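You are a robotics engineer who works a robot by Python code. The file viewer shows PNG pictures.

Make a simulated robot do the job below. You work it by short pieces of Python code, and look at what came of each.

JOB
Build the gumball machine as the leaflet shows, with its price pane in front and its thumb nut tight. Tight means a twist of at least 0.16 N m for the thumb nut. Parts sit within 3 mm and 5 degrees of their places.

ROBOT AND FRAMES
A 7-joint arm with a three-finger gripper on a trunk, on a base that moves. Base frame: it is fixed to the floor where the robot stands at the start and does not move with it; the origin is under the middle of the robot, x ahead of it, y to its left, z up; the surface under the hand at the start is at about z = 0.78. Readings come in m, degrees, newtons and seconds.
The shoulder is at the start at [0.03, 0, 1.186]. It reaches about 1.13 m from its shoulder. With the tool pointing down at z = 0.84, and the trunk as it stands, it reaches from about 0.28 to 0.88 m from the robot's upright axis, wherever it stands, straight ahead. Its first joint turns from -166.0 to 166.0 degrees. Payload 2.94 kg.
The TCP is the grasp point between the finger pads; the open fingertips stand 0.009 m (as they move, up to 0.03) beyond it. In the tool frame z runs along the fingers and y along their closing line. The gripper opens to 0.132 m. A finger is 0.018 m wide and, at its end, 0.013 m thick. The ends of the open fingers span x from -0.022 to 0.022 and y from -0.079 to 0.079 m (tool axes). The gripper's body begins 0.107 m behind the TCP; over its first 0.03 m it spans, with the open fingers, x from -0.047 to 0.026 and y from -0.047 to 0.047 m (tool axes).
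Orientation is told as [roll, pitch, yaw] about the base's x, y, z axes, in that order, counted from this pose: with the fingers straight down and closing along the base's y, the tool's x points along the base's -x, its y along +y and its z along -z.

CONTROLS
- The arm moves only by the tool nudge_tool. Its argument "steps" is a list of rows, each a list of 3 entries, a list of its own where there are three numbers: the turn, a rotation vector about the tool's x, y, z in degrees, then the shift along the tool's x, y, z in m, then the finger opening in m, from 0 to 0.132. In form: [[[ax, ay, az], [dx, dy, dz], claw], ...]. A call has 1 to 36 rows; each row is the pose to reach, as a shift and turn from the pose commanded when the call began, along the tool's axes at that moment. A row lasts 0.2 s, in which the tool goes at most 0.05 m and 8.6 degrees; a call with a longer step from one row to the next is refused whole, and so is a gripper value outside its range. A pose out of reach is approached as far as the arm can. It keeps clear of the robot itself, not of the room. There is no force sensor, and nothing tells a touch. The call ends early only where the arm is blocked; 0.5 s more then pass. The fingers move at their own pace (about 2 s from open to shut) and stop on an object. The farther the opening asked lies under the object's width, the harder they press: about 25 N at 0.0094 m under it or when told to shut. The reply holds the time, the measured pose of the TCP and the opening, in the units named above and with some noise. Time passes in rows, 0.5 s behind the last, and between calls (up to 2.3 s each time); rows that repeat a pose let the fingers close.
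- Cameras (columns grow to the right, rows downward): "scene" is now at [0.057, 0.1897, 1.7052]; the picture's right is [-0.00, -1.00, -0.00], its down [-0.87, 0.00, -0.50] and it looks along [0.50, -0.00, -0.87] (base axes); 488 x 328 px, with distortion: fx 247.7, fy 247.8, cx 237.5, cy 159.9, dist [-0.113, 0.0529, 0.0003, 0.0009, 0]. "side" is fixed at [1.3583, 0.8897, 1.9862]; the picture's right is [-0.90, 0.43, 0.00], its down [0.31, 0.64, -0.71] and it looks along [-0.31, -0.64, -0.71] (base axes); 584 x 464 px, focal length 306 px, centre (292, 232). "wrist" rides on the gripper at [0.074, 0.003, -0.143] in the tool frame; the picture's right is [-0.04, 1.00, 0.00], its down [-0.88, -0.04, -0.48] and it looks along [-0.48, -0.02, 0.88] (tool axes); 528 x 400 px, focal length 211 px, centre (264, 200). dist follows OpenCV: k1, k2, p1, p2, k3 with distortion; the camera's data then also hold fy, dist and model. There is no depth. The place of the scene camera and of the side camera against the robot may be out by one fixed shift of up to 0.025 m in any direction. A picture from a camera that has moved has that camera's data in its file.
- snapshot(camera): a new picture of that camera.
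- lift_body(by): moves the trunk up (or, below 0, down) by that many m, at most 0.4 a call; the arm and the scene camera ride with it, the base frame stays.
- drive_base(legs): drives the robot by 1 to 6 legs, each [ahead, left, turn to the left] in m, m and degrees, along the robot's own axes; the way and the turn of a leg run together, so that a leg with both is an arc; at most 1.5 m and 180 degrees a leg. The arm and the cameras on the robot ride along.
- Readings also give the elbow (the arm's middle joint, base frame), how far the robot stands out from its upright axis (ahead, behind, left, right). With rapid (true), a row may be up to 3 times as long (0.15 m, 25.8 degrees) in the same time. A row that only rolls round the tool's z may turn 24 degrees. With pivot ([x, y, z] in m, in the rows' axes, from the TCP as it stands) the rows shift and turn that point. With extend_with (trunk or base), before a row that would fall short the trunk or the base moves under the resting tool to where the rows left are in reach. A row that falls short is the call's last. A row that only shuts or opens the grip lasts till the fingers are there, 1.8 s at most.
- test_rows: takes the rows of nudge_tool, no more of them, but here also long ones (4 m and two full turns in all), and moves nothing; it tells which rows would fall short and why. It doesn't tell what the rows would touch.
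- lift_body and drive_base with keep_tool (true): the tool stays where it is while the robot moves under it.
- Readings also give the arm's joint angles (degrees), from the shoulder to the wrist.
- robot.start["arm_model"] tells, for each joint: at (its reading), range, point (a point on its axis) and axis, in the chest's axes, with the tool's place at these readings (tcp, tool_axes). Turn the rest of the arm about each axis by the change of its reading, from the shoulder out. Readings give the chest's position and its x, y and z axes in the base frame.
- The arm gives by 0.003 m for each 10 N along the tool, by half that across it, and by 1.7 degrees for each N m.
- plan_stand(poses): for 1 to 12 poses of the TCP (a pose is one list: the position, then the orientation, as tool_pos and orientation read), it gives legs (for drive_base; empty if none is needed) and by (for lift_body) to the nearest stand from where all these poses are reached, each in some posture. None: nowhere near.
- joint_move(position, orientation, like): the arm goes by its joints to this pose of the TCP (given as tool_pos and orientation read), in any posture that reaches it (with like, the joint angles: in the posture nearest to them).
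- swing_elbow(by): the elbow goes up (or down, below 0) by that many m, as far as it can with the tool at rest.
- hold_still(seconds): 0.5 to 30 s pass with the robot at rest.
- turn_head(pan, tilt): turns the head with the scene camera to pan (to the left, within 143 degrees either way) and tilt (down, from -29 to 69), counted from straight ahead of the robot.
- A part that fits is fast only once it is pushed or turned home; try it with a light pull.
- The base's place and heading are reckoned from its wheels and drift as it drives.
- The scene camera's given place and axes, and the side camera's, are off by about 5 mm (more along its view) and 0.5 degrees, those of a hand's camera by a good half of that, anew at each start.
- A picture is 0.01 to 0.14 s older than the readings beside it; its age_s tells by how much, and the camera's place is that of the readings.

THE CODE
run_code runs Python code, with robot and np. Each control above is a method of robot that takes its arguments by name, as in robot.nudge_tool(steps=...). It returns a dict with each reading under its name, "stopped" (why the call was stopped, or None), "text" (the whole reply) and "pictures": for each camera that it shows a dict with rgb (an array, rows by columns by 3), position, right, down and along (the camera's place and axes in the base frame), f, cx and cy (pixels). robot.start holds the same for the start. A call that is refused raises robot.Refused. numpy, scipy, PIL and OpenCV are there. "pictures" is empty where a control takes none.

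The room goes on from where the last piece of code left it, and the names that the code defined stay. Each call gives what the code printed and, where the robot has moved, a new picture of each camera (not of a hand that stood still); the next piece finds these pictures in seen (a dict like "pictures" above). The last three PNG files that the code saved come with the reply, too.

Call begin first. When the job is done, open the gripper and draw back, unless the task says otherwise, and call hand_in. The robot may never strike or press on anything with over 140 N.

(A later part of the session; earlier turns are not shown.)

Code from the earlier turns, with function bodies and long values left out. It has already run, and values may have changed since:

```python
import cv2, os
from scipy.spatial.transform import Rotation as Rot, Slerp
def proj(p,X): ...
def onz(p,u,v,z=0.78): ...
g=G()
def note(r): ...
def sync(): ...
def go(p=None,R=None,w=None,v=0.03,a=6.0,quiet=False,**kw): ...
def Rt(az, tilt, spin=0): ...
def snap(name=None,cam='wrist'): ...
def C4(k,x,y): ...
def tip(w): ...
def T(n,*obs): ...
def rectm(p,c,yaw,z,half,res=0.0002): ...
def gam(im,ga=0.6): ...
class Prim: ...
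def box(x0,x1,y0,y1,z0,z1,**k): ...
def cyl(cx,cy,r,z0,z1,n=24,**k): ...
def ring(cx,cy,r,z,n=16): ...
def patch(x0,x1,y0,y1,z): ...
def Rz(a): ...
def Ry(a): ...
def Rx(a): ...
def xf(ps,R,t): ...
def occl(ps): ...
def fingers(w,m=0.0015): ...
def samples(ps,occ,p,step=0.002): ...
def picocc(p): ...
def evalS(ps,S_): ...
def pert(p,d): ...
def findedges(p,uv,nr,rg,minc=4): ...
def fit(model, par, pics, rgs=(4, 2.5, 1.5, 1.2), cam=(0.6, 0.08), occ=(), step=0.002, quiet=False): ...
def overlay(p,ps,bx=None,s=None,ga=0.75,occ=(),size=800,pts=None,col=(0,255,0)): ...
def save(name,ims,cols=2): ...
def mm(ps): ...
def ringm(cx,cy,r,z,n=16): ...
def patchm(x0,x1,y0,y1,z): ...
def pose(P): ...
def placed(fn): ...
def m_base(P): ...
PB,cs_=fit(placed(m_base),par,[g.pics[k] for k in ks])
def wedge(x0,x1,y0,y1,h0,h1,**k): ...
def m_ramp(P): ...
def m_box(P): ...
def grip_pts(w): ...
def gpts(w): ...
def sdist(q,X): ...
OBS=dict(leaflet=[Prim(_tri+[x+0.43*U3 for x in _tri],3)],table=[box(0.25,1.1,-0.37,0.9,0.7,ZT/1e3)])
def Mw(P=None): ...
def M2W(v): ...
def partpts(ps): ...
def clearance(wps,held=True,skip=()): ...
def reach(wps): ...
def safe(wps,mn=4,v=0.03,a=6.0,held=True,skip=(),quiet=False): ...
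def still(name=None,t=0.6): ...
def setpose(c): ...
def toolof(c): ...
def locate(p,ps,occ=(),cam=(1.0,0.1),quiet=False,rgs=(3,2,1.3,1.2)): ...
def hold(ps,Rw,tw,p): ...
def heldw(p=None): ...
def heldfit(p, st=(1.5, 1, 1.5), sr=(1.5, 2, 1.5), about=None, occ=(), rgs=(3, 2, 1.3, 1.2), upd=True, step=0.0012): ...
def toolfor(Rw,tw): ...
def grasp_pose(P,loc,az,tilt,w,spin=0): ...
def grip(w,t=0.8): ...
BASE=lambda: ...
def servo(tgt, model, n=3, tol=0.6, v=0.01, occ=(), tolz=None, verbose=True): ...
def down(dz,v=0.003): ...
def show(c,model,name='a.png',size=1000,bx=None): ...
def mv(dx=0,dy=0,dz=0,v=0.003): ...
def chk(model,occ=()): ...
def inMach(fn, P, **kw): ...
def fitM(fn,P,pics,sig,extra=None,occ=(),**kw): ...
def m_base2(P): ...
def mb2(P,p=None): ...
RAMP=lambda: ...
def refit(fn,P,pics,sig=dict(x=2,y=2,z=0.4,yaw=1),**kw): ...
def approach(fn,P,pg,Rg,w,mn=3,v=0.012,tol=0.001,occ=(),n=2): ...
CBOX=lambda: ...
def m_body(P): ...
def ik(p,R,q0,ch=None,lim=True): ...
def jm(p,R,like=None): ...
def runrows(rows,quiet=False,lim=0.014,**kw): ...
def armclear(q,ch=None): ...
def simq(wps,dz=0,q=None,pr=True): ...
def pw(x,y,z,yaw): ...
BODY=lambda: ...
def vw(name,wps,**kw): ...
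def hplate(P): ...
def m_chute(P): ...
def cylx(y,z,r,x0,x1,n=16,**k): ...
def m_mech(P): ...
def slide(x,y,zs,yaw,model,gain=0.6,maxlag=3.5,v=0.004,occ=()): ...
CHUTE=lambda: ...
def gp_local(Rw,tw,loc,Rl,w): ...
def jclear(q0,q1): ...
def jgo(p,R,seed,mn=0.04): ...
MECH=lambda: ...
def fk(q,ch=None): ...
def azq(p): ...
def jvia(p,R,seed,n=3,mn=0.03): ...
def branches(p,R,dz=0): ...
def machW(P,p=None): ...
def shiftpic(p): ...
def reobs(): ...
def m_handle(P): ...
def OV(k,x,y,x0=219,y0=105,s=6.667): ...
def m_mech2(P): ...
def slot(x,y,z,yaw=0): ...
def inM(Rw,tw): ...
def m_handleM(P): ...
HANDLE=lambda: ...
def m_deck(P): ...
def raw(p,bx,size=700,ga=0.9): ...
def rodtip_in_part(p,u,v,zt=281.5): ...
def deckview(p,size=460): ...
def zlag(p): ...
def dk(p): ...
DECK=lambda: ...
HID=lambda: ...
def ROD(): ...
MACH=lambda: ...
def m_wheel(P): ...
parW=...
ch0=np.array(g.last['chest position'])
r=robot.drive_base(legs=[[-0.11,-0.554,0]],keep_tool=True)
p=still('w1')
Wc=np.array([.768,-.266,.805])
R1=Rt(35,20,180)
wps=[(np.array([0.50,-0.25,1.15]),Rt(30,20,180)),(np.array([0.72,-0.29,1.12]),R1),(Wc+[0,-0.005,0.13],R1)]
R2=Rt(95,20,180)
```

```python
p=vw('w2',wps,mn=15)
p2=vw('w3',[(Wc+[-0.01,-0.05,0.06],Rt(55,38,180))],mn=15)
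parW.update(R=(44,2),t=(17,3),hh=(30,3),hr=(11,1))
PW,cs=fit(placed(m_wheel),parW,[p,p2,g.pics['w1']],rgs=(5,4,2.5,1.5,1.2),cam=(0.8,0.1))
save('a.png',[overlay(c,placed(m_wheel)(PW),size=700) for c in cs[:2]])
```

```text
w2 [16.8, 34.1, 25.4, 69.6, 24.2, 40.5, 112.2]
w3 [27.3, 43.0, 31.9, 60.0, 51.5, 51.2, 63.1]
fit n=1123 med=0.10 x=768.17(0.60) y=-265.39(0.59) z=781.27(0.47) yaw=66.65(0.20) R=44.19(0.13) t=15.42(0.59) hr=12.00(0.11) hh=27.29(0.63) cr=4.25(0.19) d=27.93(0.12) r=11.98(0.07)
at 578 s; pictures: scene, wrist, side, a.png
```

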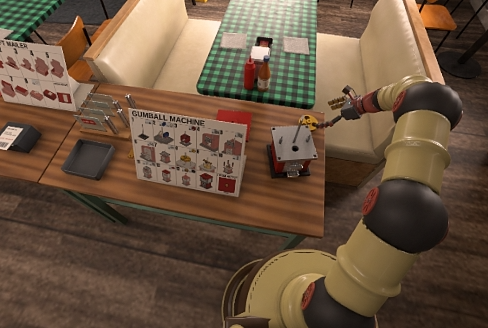

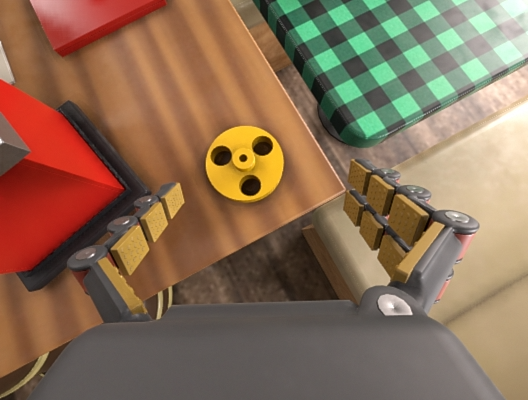

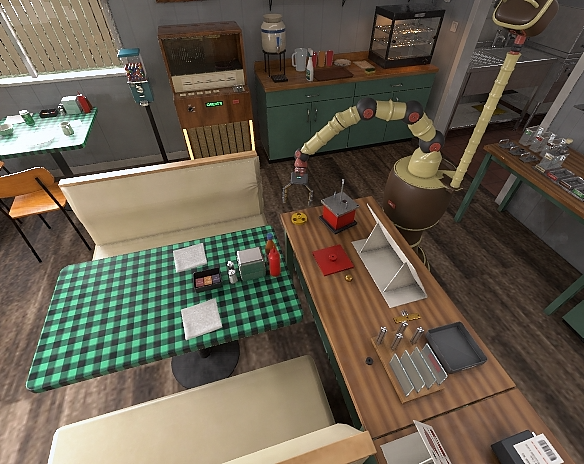

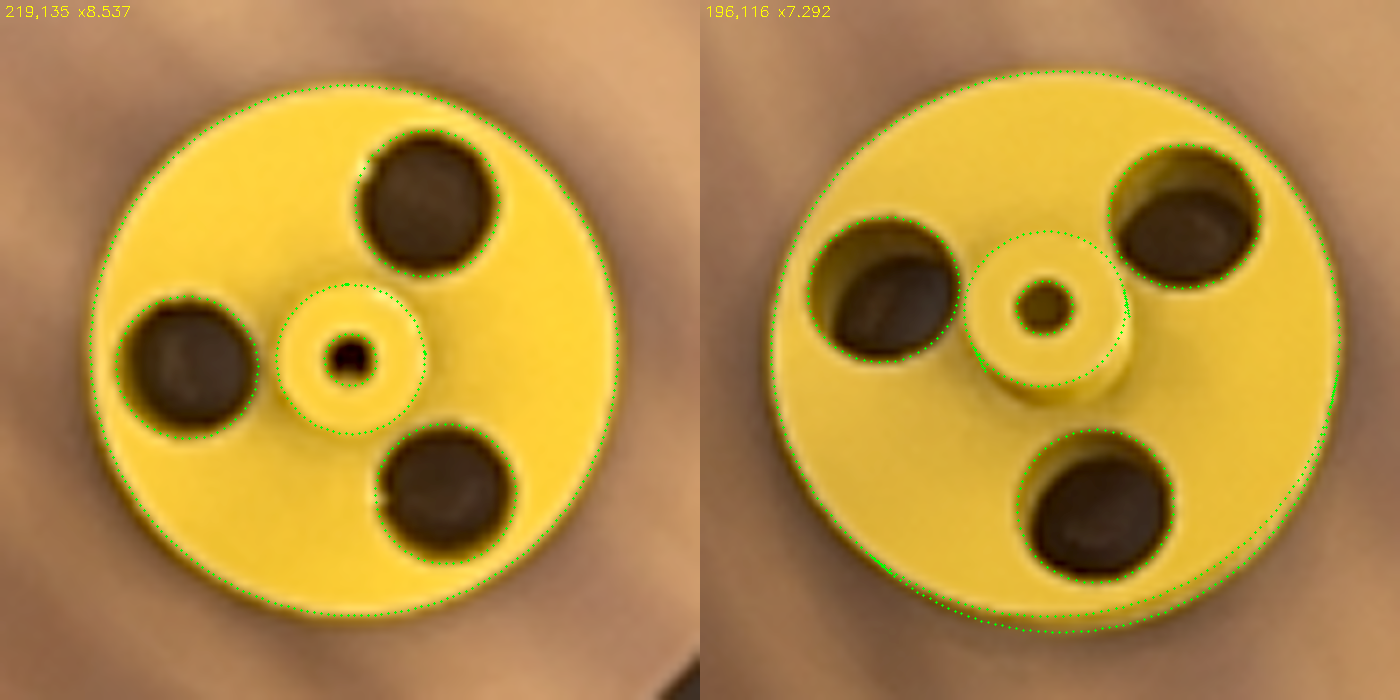

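```python
PW.update(R=44.4,t=15.6,hh=27.6)
d_=Rz(-30)@np.array([7.25,0,0])
pg,Rg=grasp_pose(PW,(d_[0],d_[1],11.3),-30,25,0.090,180)
OBS['wheel']=placed(m_wheel)(PW)[:2]
safe([(pg+[0,0,0.06],Rg,0.112)],mn=10,quiet=True)
c=approach(m_wheel,PW,pg+[0,0,0.025],Rg,0.112,n=1)
c=approach(m_wheel,PW,pg,Rg,0.112,tol=0.0008,v=0.006)
save('a.png',[overlay(c,placed(m_wheel)(PW),size=900,bx=(264,200,110))])
```

```text
grasp err [ 0.3 -2.5  0.1] reading [-0.1 -2.6 -1.4]
 grasp err [-1.3 -0.7 -0.5] reading [-1.3 -0.2 -2.3]
 grasp err [ 0.8 -1.4  1.2] reading [ 1.  -1.3 -0.1]
 grasp err [-0.4  0.1 -0.1] reading [-1.2  1.7 -1.9]
at 587 s; pictures: scene, wrist, side, a.png
```

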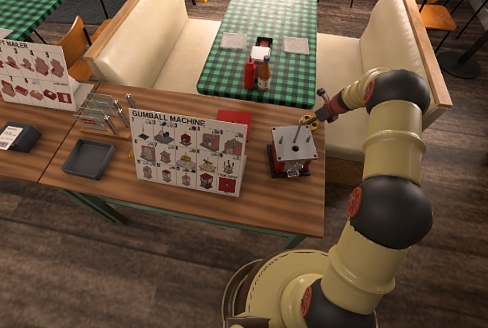

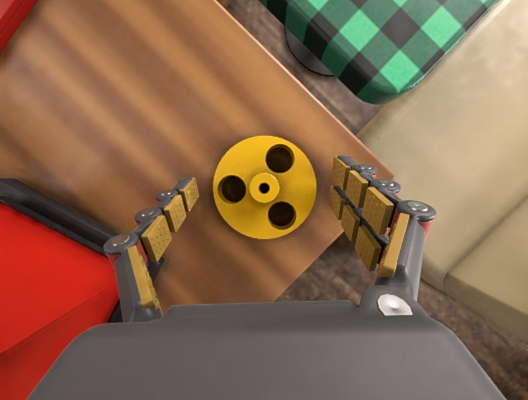

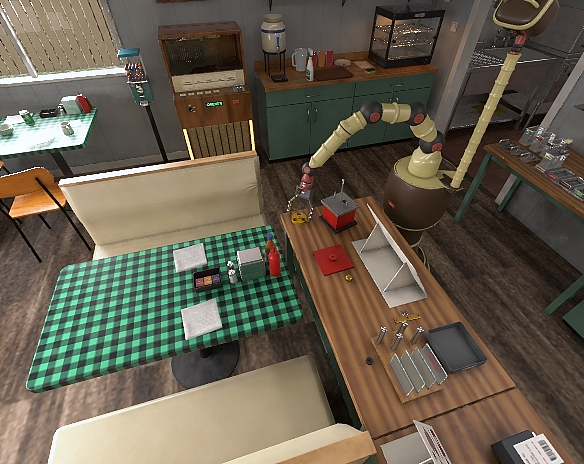

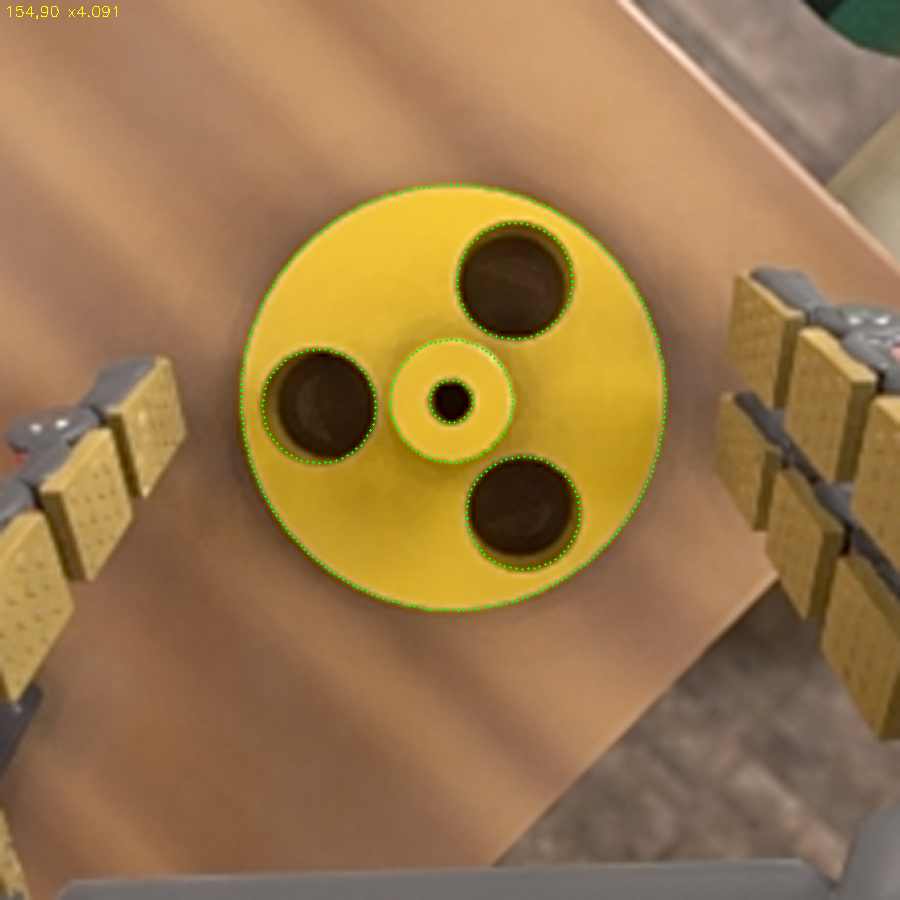

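```python
grip(0.095,0.5);grip(0.078,1.0);p=snap();c=locate(p,placed(m_wheel)(PW))
hold(mm(m_wheel(PW)),*pose(PW),dict(c,width=p['width']));OBS.pop('wheel');g.Rpart=Rz(120)
go(g.pc+[0,0,0.02],v=0.005);p=still(t=1.0);im=heldfit(p,st=(1,1,0.5))
Rw,tw=heldw(p);print(tw,Rot.from_matrix(Rw).as_euler('xyz',degrees=True),p['width'])
save('a.png',[im])
```

```text
width 0.0949
width 0.0878
fit n=308 med=0.18 
 located: vs reading [ 0.8  -2.03  1.37] vs cmd [-0.41 -0.7  -0.14] [ 0.1   0.16 -0.1 ]
 pos [ 0.7627 -0.2659  0.834 ] ori [-0.3, 24.9, -143.6] w 0.0878 err mm [-2.9  1.4 -0.9] deg [ 0.2  0.2 -0.1] q [17.7, 39.8, 30.8, 68.5, 40.4, 31.6, 93.7] stopped: None
fit n=491 med=0.14 x=-0.06(0.09) y=0.01(0.06) z=0.37(0.17) a=0.52(0.31) b=-0.51(0.30) c=0.04(0.24)
[ 0.7669 -0.2632  0.8   ] [ 0.739   0.1543 66.8514] 0.0878
at 593 s; pictures: scene, wrist, side, a.png
```

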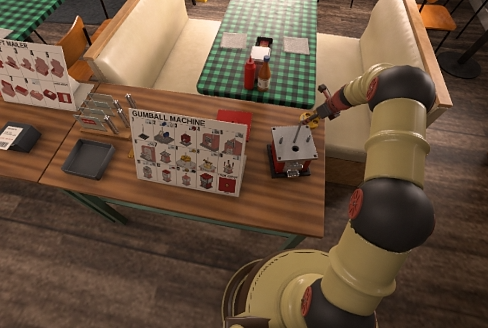

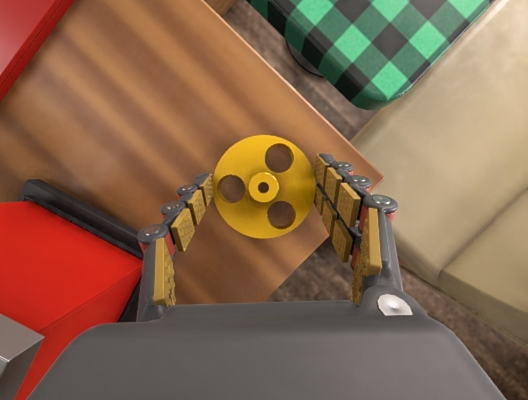

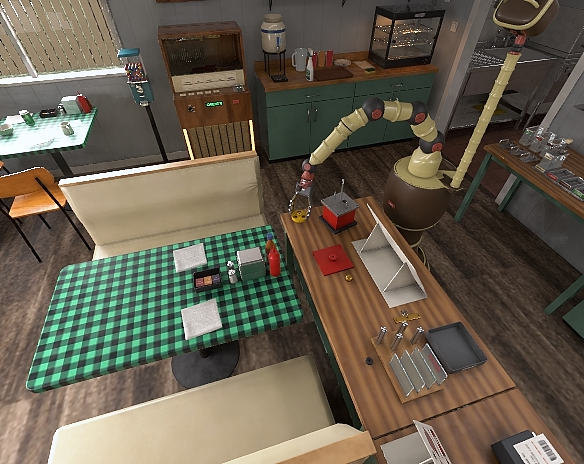

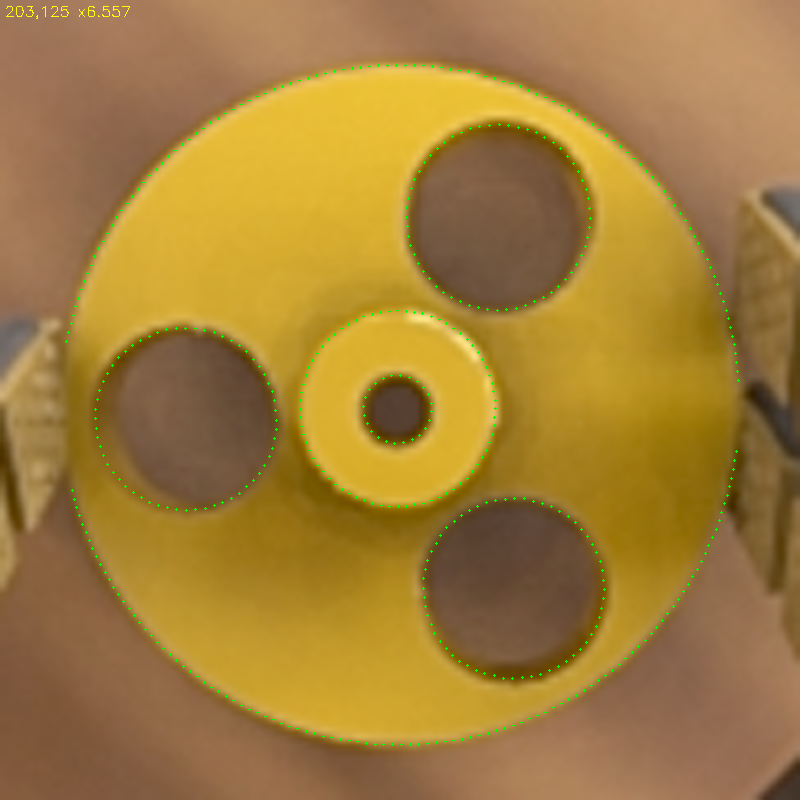

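```python
hold(mm(m_wheel(PW)),*pose(PW),dict(c,width=p['width']))
wps=[(g.pc+[0,-0.01,.30],g.Rc),(np.array([0.68,-0.24,1.15]),Rt(70,25,180)),slot(0,-50,305,0)]
simq(wps);p=vw('w4',wps,v=0.025,mn=12)
heldfit(p,st=(1,1,0.5),upd=False)
def refitPB(pics,**kw):
    occ=[]
    if g.held: occ=occl(xf(g.held['ps'],*heldw(pics[-1])))
    Q,cs=fit(machW,dict(x=(PB['x'],4),y=(PB['y'],4),z=(PB['z'],0.7),yaw=(PB['yaw'],0.7)),pics,occ=occ,rgs=(5,3,2,1.3),cam=(0.6,0.08),**kw)
    print('shift',[round(Q[k]-PB[k],2) for k in Q]);return Q,cs
Q,cs=refitPB([g.pics['w1'],p])
show(cs[1] if 0 else dict(cs[1],**dict(zip(('tp','tR'),toolof(cs[1])))),lambda:machW(Q),bx=(264,180,110))
```

```text
[ 18.  20.  30.  60.  24.  57. 115.] [199. 292.  -0.]
[19. 13. 35. 63. 27. 71. 83.] [371. 305.  -0.]
[19.  5. 37. 74. 24. 75. 59.] [345. 301.  -0.]
w4 [18.8, 11.4, 22.3, 85.5, 23.9, 72.7, 57.3]
fit n=443 med=0.17 x=-0.62(0.10) y=0.01(0.07) z=0.65(0.17) a=1.37(0.32) b=0.02(0.34) c=-0.89(0.25)
fit n=1567 med=0.22 x=573.92(0.54) y=-154.52(0.53) z=795.00(0.44) yaw=5.83(0.09)
shift [np.float64(0.5), np.float64(0.64), np.float64(1.61), np.float64(0.27)]
at 599 s; pictures: scene, wrist, side, a.png
```

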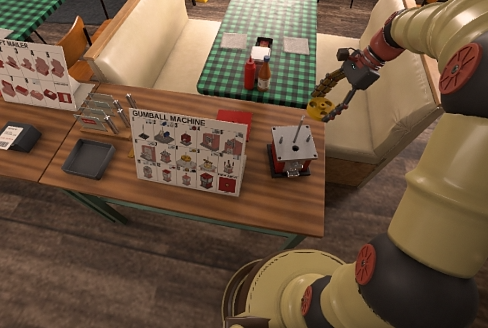

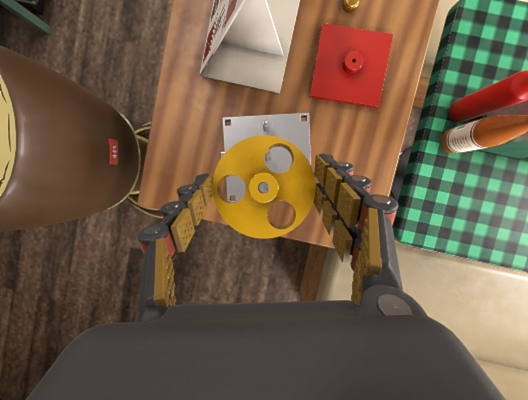

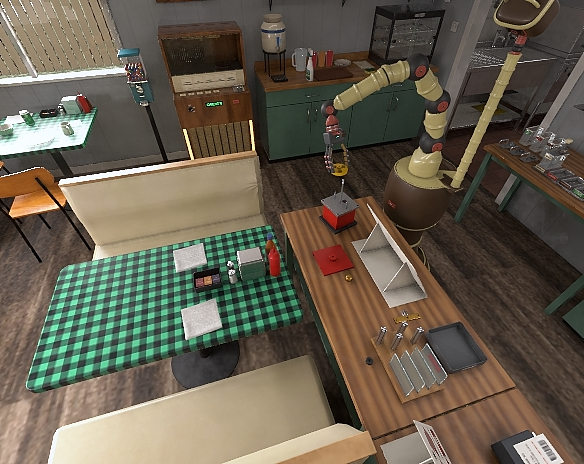

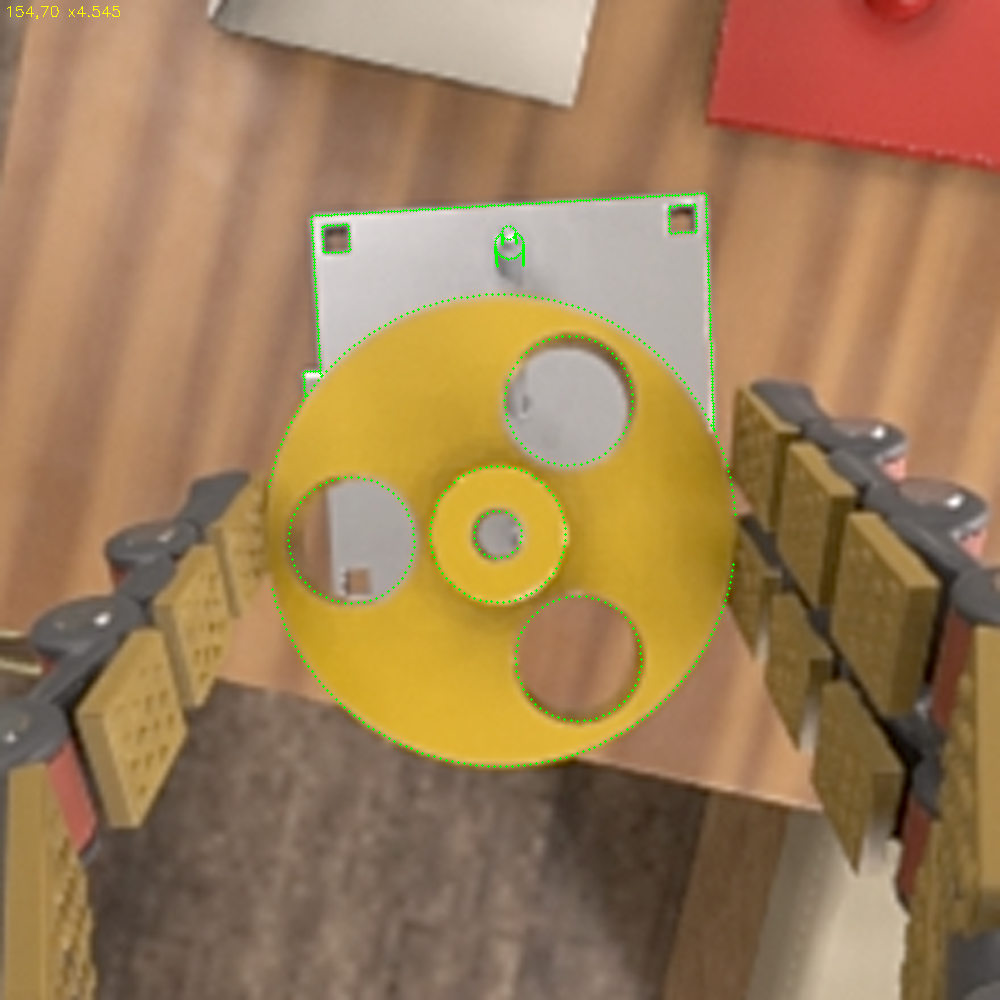

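```python
PB.update(x=Q['x'],y=Q['y'],yaw=Q['yaw']-0.05,z=794.2)
def reobs():
    OBS['rod']=xf(mm([cyl(0,0,4,0,283,8)]),*Mw());OBS['base']=xf(mm([box(-79,79,-79,79,-12,2.5)]),*Mw())
    OBS['body']=BODY();OBS['chute']=CHUTE();OBS['handle']=HANDLE();OBS['deck']=DECK();OBS.pop('mech',None)
reobs()
heldfit(p,st=(1,1,0.5),sr=(0.7,0.7,1))
safe([slot(0,0,300,0),slot(0,0,290,0)],v=0.012,mn=5,quiet=True)
p=still();heldfit(p,st=(1,1,0.5),sr=(0.7,0.7,1),upd=False)
def holeview(p,ztop,rh,size=460,r=12,c=None):
    # ztop: top of the hole in the part's frame (mm); cyan: where the rod tip would be if on the hole's axis
    Rw,tw=heldw(p);uv=proj(p,(tw+Rw@[0,0,ztop*1e-3])[None])[0].round().astype(int)
    im=raw(p,(uv[0],uv[1],r),size);s=size/2/r
    z=inM(Rw,tw)[0][2];dz=(281.5-z)*1e-3
    for zz,r_,col in((ztop*1e-3,rh*1e-3,(0,255,0)),(dz,0.0039,(0,255,255))):
        a=np.arange(16)*np.pi/8;X=np.c_[r_*np.cos(a),r_*np.sin(a),np.full(16,zz)]@Rw.T+tw
        for u,v in (proj(p,X)-(uv-r))*s: cv2.circle(im,(int(u),int(v)),2,col,-1)
    o=proj(p,(tw+Rw@[0,0,dz])[None])[0]
    for k,d in enumerate(((3,0,0),(0,3,0))):
        e=proj(p,(tw+Rw@[0,0,dz]+Mw()[0]@np.array(d)*1e-3)[None])[0]-o;cv2.arrowedLine(im,(60,size-70),tuple((np.array([60,size-70])+e*s).astype(int)),[(255,80,80),(80,255,80)][k],1)
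    print(*inM(Rw,tw),'cmd',inM(*heldw())[0],p['width']);return im
c=chk(MACH)
save('a.png',[holeview(p,PW['hh'],4.4,700),show(c,MACH,None,700,(264,190,80))])
```

```text
fit n=448 med=0.18 x=-0.62(0.10) y=-0.02(0.07) z=0.65(0.18) a=1.07(0.30) b=-0.00(0.31) c=-0.87(0.24)
fit n=443 med=0.20 x=0.19(0.10) y=-0.07(0.07) z=0.03(0.18) a=0.32(0.31) b=0.12(0.31) c=-0.23(0.23)
part [ -2.14   0.42 287.43] [-0.17  0.05  0.  ] | cmd [  0.   0. 290.] [ 0.  0. -0.] | reading [ -1.75   1.47 288.46] w 0.0878
[ -1.69   1.46 288.42] [-0.12  0.03 -0.01] cmd [  0.   0. 290.] 0.0878
at 603 s; pictures: scene, wrist, side, a.png
```

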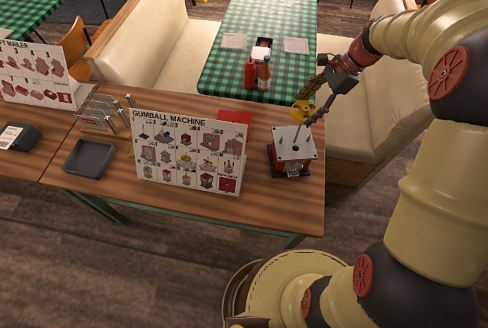

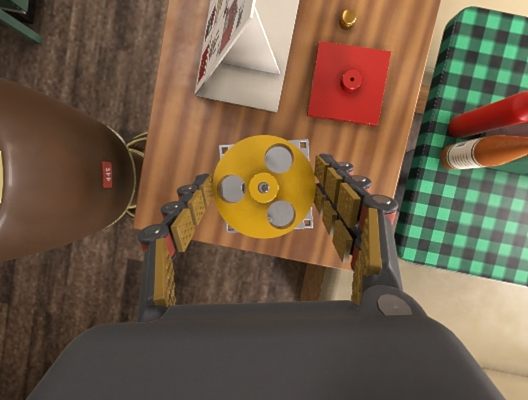

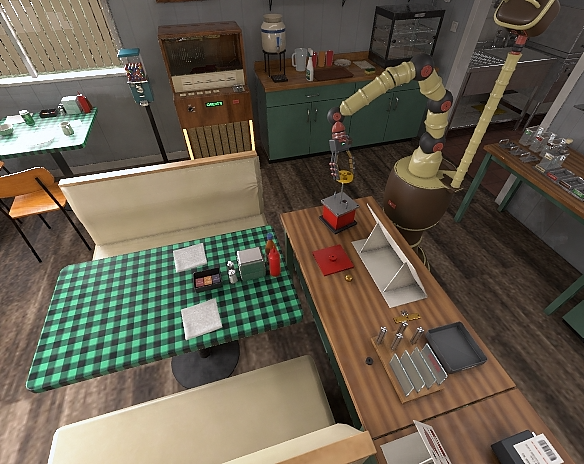

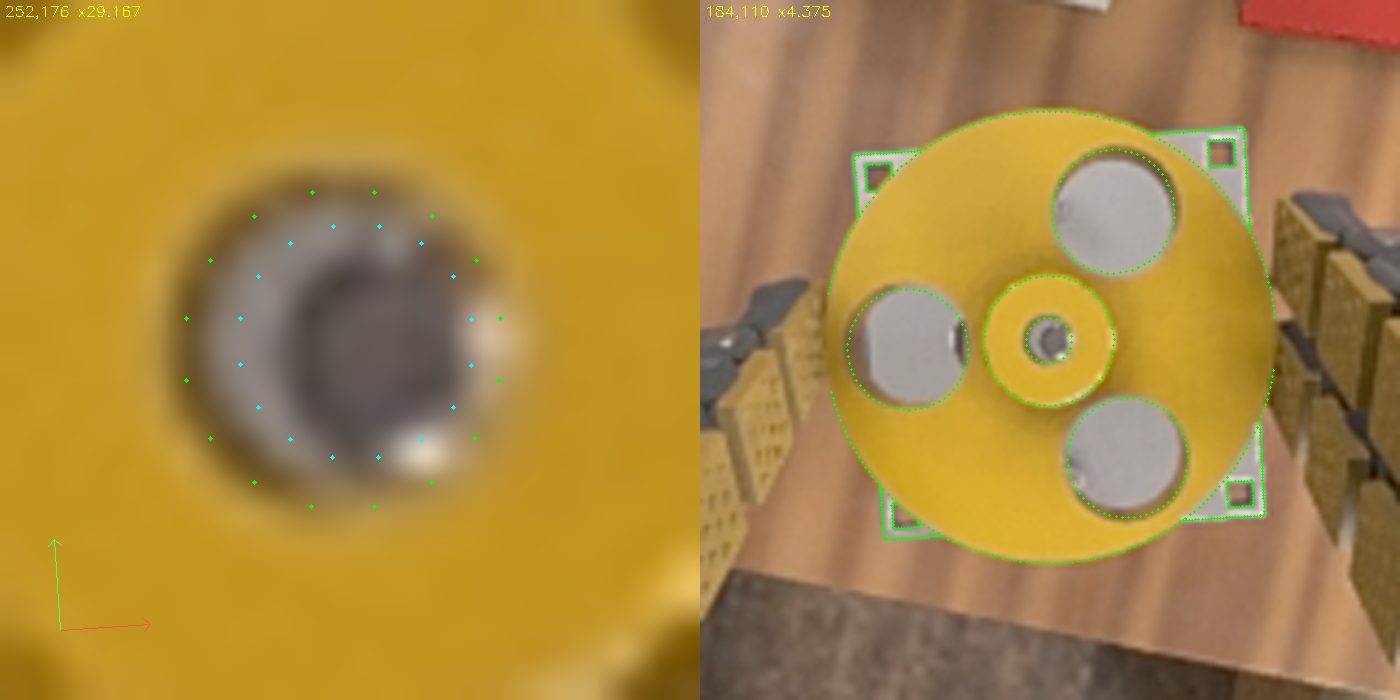

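```python
ims=[]
mv(1.7,-0.55,-1);c=chk(MACH);ims.append(holeview(c,PW['hh'],4.4))
pm=inM(*heldw(c))[0];mv(-0.6*pm[0],-0.6*pm[1],-2);c=chk(MACH);ims.append(holeview(c,PW['hh'],4.4))
save('a.png',ims)
```

```text
part [ -0.98   0.28 286.55] [-0.15  0.07  0.01] | cmd [  1.7   -0.55 289.  ] [ 0.  0. -0.] | reading [ -0.82   0.14 287.62] w 0.0878
[ -0.98   0.28 286.55] [-0.15  0.07  0.01] cmd [  1.7   -0.55 289.  ] 0.0878
part [ -0.5    0.68 283.54] [-0.17  0.14  0.01] | cmd [  2.29  -0.72 287.  ] [ 0.  0. -0.] | reading [  0.6    1.51 284.42] w 0.0878
[ -0.5    0.68 283.54] [-0.17  0.14  0.01] cmd [  2.29  -0.72 287.  ] 0.0878
at 605 s; pictures: scene, wrist, side, a.png
```

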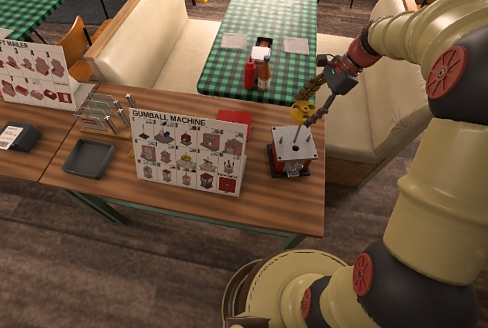

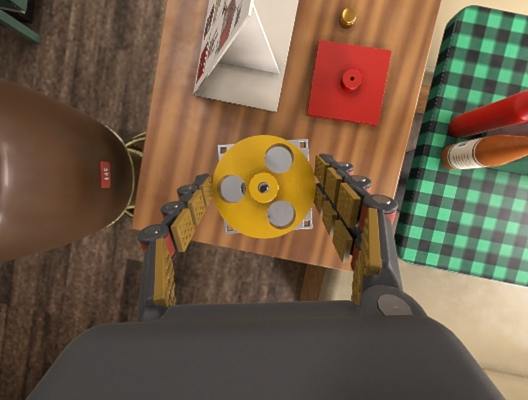

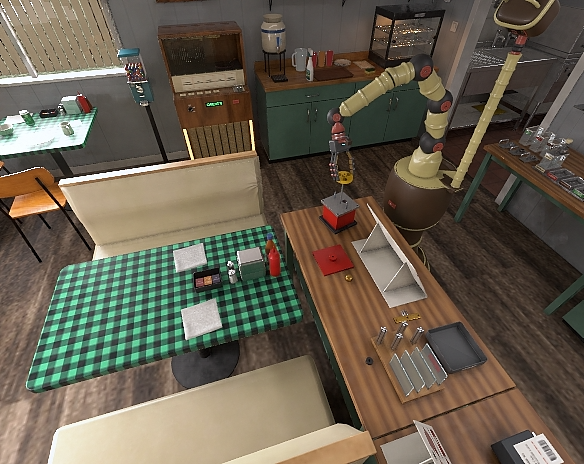

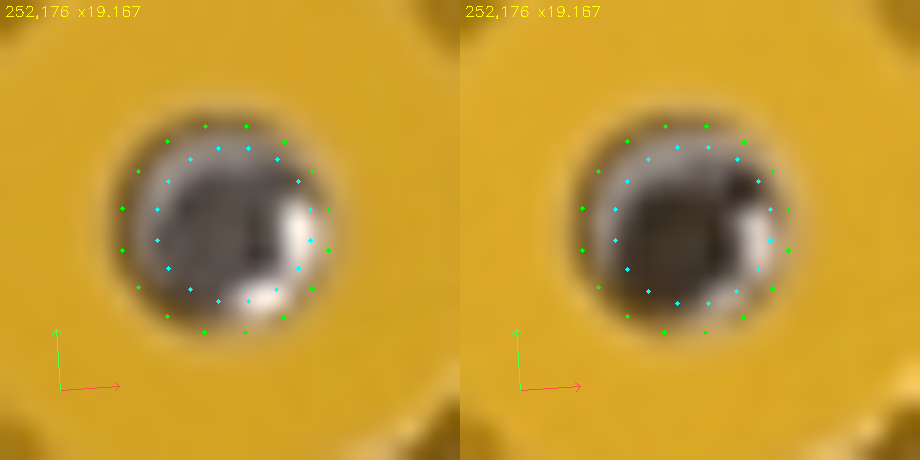

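```python
def thread(zs,xy,model,gain=0.6,maxlag=2.5,hf=dict(st=(1,1,0.7),sr=(0.7,0.7,1)),view=None,v=0.004):
    # zs: commanded heights (by located pose + constant offset)
    ims=[]
    for dz in zs:
        pm=inM(*heldw(g.c))[0];mv(gain*(xy[0]-pm[0]),gain*(xy[1]-pm[1]),dz,v=v)
        p=still()
        if hf is not None: heldfit(p,upd=False,**hf)
        c=locate(p,model(),quiet=True);g.c=c;pn_=inM(*heldw(c))
        print('part',*pn_,'moved %.1f of %.1f'%(pn_[0][2]-pm[2],dz),'| cmd',inM(*heldw())[0],'| read',inM(*heldw(p))[0],p['width'])
        if view: ims.append(view(c))
        if inM(*heldw(p))[0][2]-inM(*heldw())[0][2]>maxlag: print('lag');break
    return ims
mv(0,-0.6,0)
ims=thread([-1,-3,-4,-6,-8,-10],(-0.4,-0.2),MACH,maxlag=1.0,view=lambda c:holeview(c,PW['hh'],4.4))
save('a.png',ims,3)
```

```text
fit n=445 med=0.24 x=0.15(0.11) y=-0.02(0.07) z=0.13(0.19) a=0.36(0.31) b=-0.03(0.31) c=-0.17(0.23)
part [ -0.11  -1.56 283.13] [-0.18  0.11 -0.05] moved -0.4 of -1.0 | cmd [  2.35  -1.85 286.  ] | read [  0.88  -0.65 283.28] 0.0878
[ -0.11  -1.56 283.13] [-0.18  0.11 -0.05] cmd [  2.35  -1.85 286.  ] 0.0878
fit n=441 med=0.24 x=0.11(0.11) y=-0.07(0.07) z=0.17(0.19) a=0.18(0.31) b=0.11(0.32) c=-0.36(0.24)
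part [  0.28  -0.57 280.92] [-0.15  0.1  -0.01] moved -2.2 of -3.0 | cmd [  2.17  -1.03 283.  ] | read [  0.23   0.13 281.68] 0.0878
[  0.28  -0.57 280.92] [-0.15  0.1  -0.01] cmd [  2.17  -1.03 283.  ] 0.0878
fit n=446 med=0.23 x=0.07(0.10) y=-0.06(0.07) z=0.16(0.19) a=0.25(0.31) b=0.20(0.31) c=-0.28(0.24)
part [ -0.52  -0.08 276.7 ] [-0.13  0.07  0.  ] moved -4.2 of -4.0 | cmd [  1.77  -0.81 279.  ] | read [ -0.05   0.76 277.66] 0.0878
[ -0.52  -0.08 276.7 ] [-0.13  0.07  0.  ] cmd [  1.77  -0.81 279.  ] 0.0878
fit n=444 med=0.24 x=0.05(0.11) y=-0.10(0.07) z=0.29(0.20) a=0.13(0.31) b=0.10(0.31) c=-0.36(0.24)
part [ -0.27   0.14 270.5 ] [-0.24  0.2   0.07] moved -6.2 of -6.0 | cmd [  1.84  -0.88 273.  ] | read [  0.09   0.34 270.82] 0.0878
[ -0.27   0.14 270.5 ] [-0.24  0.2   0.07] cmd [  1.84  -0.88 273.  ] 0.0878
fit n=441 med=0.24 x=0.00(0.11) y=-0.07(0.07) z=0.33(0.20) a=0.27(0.30) b=0.13(0.31) c=-0.32(0.23)
part [ -1.2    0.09 263.92] [-0.26  0.03 -0.  ] moved -6.6 of -8.0 | cmd [  1.76  -1.08 265.  ] | read [ -0.78   0.73 264.21] 0.0878
[ -1.2    0.09 263.92] [-0.26  0.03 -0.  ] cmd [  1.76  -1.08 265.  ] 0.0878
fit n=450 med=0.24 x=-0.06(0.11) y=-0.08(0.07) z=0.44(0.20) a=0.15(0.31) b=0.08(0.31) c=-0.42(0.24)
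part [ -0.21   0.07 256.64] [-0.16  0.01  0.03] moved -7.3 of -10.0 | cmd [  2.24  -1.26 255.  ] | read [  0.82   0.2  257.57] 0.0878
[ -0.21   0.07 256.64] [-0.16  0.01  0.03] cmd [  2.24  -1.26 255.  ] 0.0878
lag
at 615 s; pictures: scene, wrist, side, a.png
```

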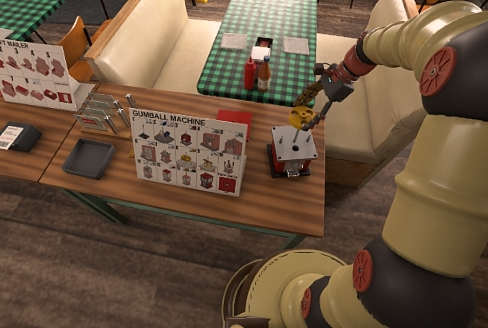

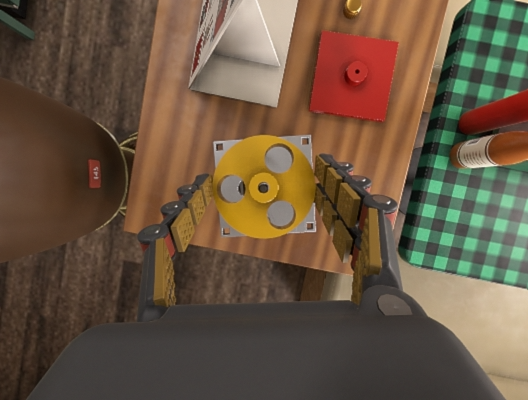

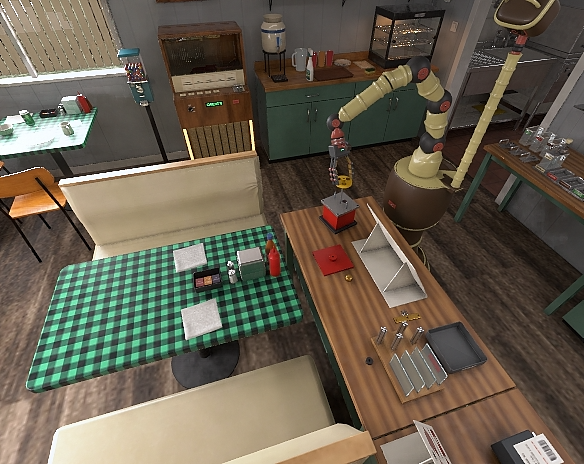

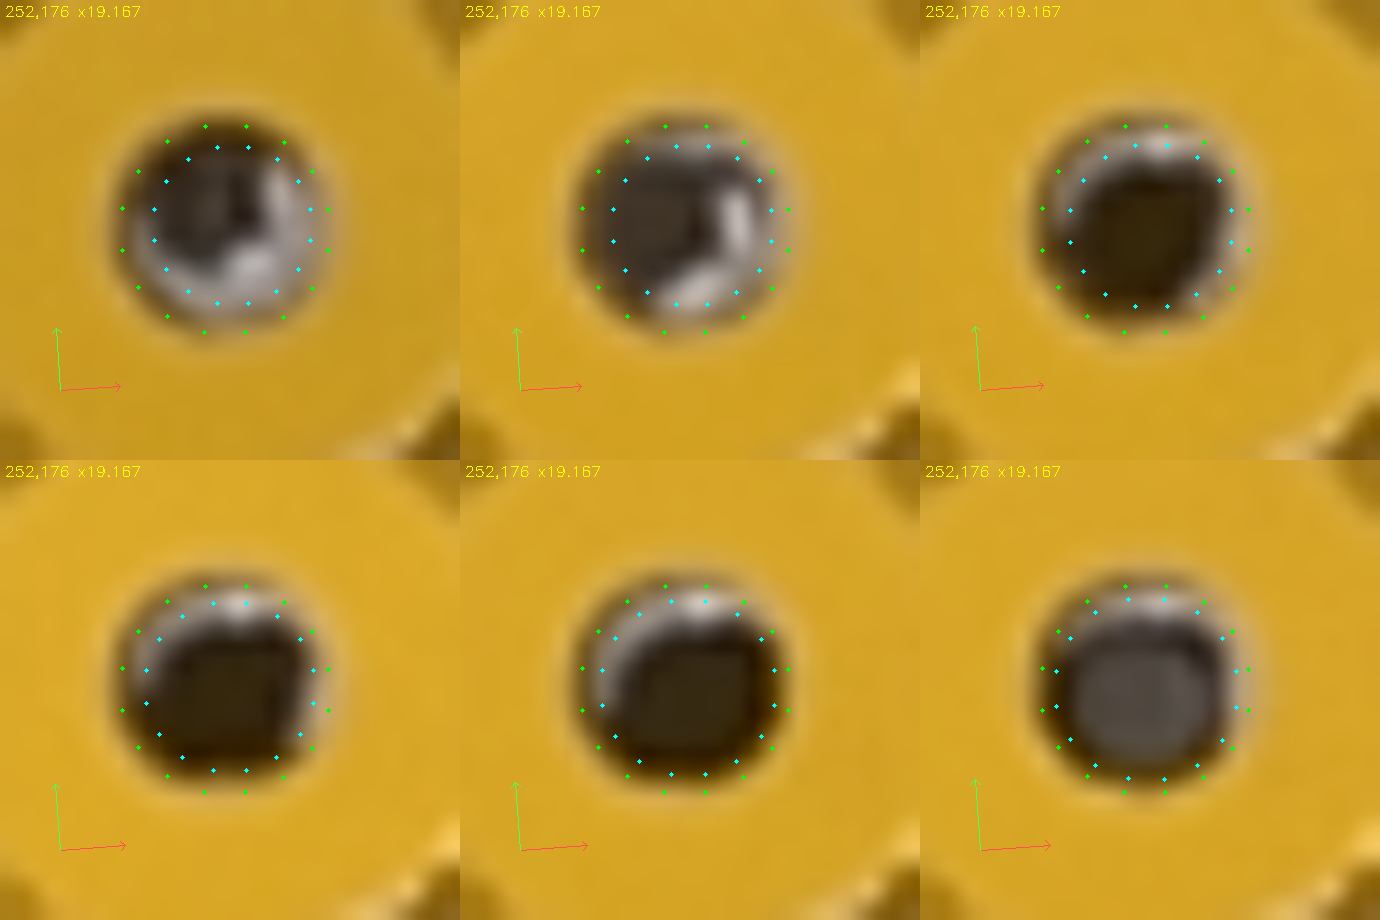

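```python
mv(-0.3,-0.7,0);c=chk(MACH);ims=[holeview(c,PW['hh'],4.4)]
ims+=thread([-2,-4],(-0.5,-0.6),MACH,maxlag=3.0,view=lambda c:holeview(c,PW['hh'],4.4))
save('a.png',ims,3)
```

```text
part [ -0.34   0.18 256.67] [-0.11  0.15  0.03] | cmd [  1.94  -1.96 255.  ] [ 0.  0. -0.] | reading [  0.06   0.35 257.3 ] w 0.0878
[ -0.34   0.18 256.67] [-0.11  0.15  0.03] cmd [  1.94  -1.96 255.  ] 0.0878
fit n=444 med=0.25 x=-0.04(0.11) y=-0.12(0.07) z=0.47(0.20) a=0.20(0.31) b=0.07(0.31) c=-0.34(0.23)
part [ -0.36   0.12 256.7 ] [0.04 0.15 0.03] moved 0.0 of -2.0 | cmd [  1.84  -2.43 253.  ] | read [  0.4    0.41 257.68] 0.0878
[ -0.36   0.12 256.7 ] [0.04 0.15 0.03] cmd [  1.84  -2.43 253.  ] 0.0878
lag
at 617 s; pictures: scene, wrist, side, a.png
```

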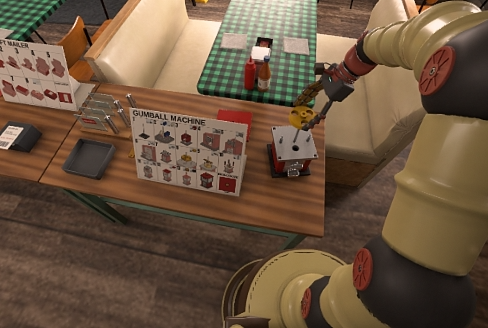

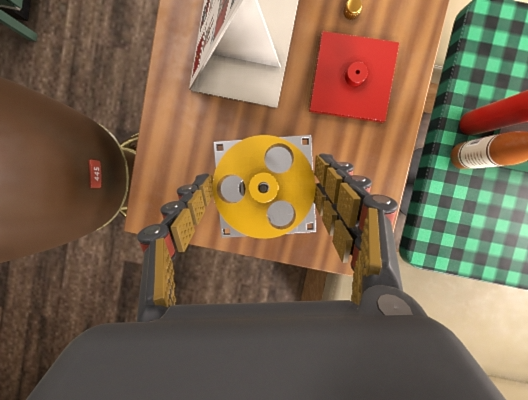

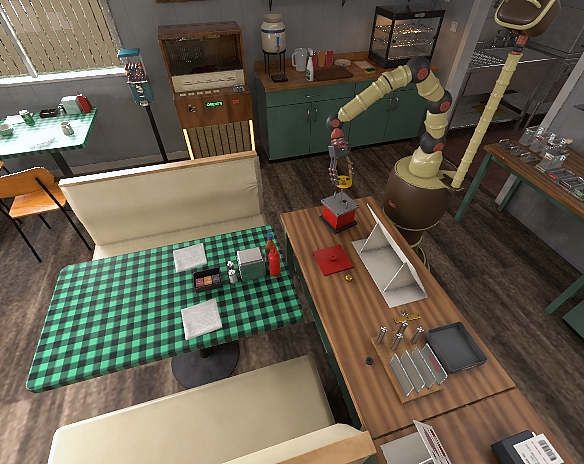

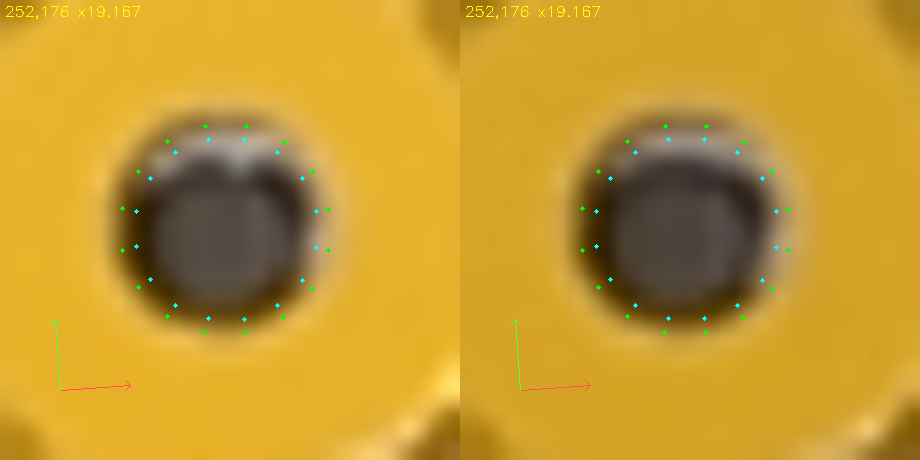

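```python
mv(0,0.8,8);c=chk(MACH);ims=[holeview(c,PW['hh'],4.4)]
for i in range(3):
    pm=inM(*heldw(c))[0];e=np.array([-0.55,-0.6])-pm[:2]
    if np.abs(e).max()<0.22: break
    mv(0.7*e[0],0.7*e[1],0);c=chk(MACH);ims.append(holeview(c,PW['hh'],4.4))
ims+=thread([-3,-3],(-0.55,-0.6),MACH,maxlag=2.0,view=lambda c:holeview(c,PW['hh'],4.4))
save('a.png',ims,3)
```

```text
part [ -0.03  -0.6  258.52] [-0.13  0.11 -0.01] | cmd [  1.84  -1.63 261.  ] [ 0.  0. -0.] | reading [  0.49  -1.02 259.54] w 0.0878
[ -0.03  -0.6  258.52] [-0.13  0.11 -0.01] cmd [  1.84  -1.63 261.  ] 0.0878
part [ -0.79  -0.25 257.82] [-0.14  0.06  0.02] | cmd [  1.48  -1.63 261.  ] [ 0.  0. -0.] | reading [ -1.16   0.28 258.38] w 0.0878
[ -0.79  -0.25 257.82] [-0.14  0.06  0.02] cmd [  1.48  -1.63 261.  ] 0.0878
part [ -0.8   -0.26 257.77] [-0.14  0.06  0.02] | cmd [  1.65  -1.87 261.  ] [ 0.  0. -0.] | reading [ -1.16   0.28 258.38] w 0.0878
[ -0.8   -0.26 257.77] [-0.14  0.06  0.02] cmd [  1.65  -1.87 261.  ] 0.0878
part [ -0.81  -0.26 257.79] [-0.14  0.06  0.02] | cmd [  1.82  -2.11 261.  ] [ 0.  0. -0.] | reading [ -1.16   0.28 258.38] w 0.0878
[ -0.81  -0.26 257.79] [-0.14  0.06  0.02] cmd [  1.82  -2.11 261.  ] 0.0878
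fit n=444 med=0.23 x=-0.05(0.11) y=-0.08(0.07) z=0.54(0.20) a=0.13(0.31) b=-0.26(0.32) c=-0.35(0.23)
part [ -0.71  -1.04 255.76] [-0.15  0.06 -0.01] moved -2.0 of -3.0 | cmd [  1.98  -2.31 258.  ] | read [ -0.94   0.26 255.92] 0.0878
[ -0.71  -1.04 255.76] [-0.15  0.06 -0.01] cmd [  1.98  -2.31 258.  ] 0.0878
fit n=438 med=0.25 x=-0.08(0.11) y=-0.08(0.07) z=0.55(0.20) a=0.12(0.31) b=-0.15(0.32) c=-0.37(0.24)
part [ -0.53  -1.32 252.51] [-0.12  0.11  0.03] moved -3.2 of -3.0 | cmd [  2.07  -2.05 255.  ] | read [  0.28  -1.39 252.83] 0.0878
[ -0.53  -1.32 252.51] [-0.12  0.11  0.03] cmd [  2.07  -2.05 255.  ] 0.0878
at 624 s; pictures: scene, wrist, side, a.png
```

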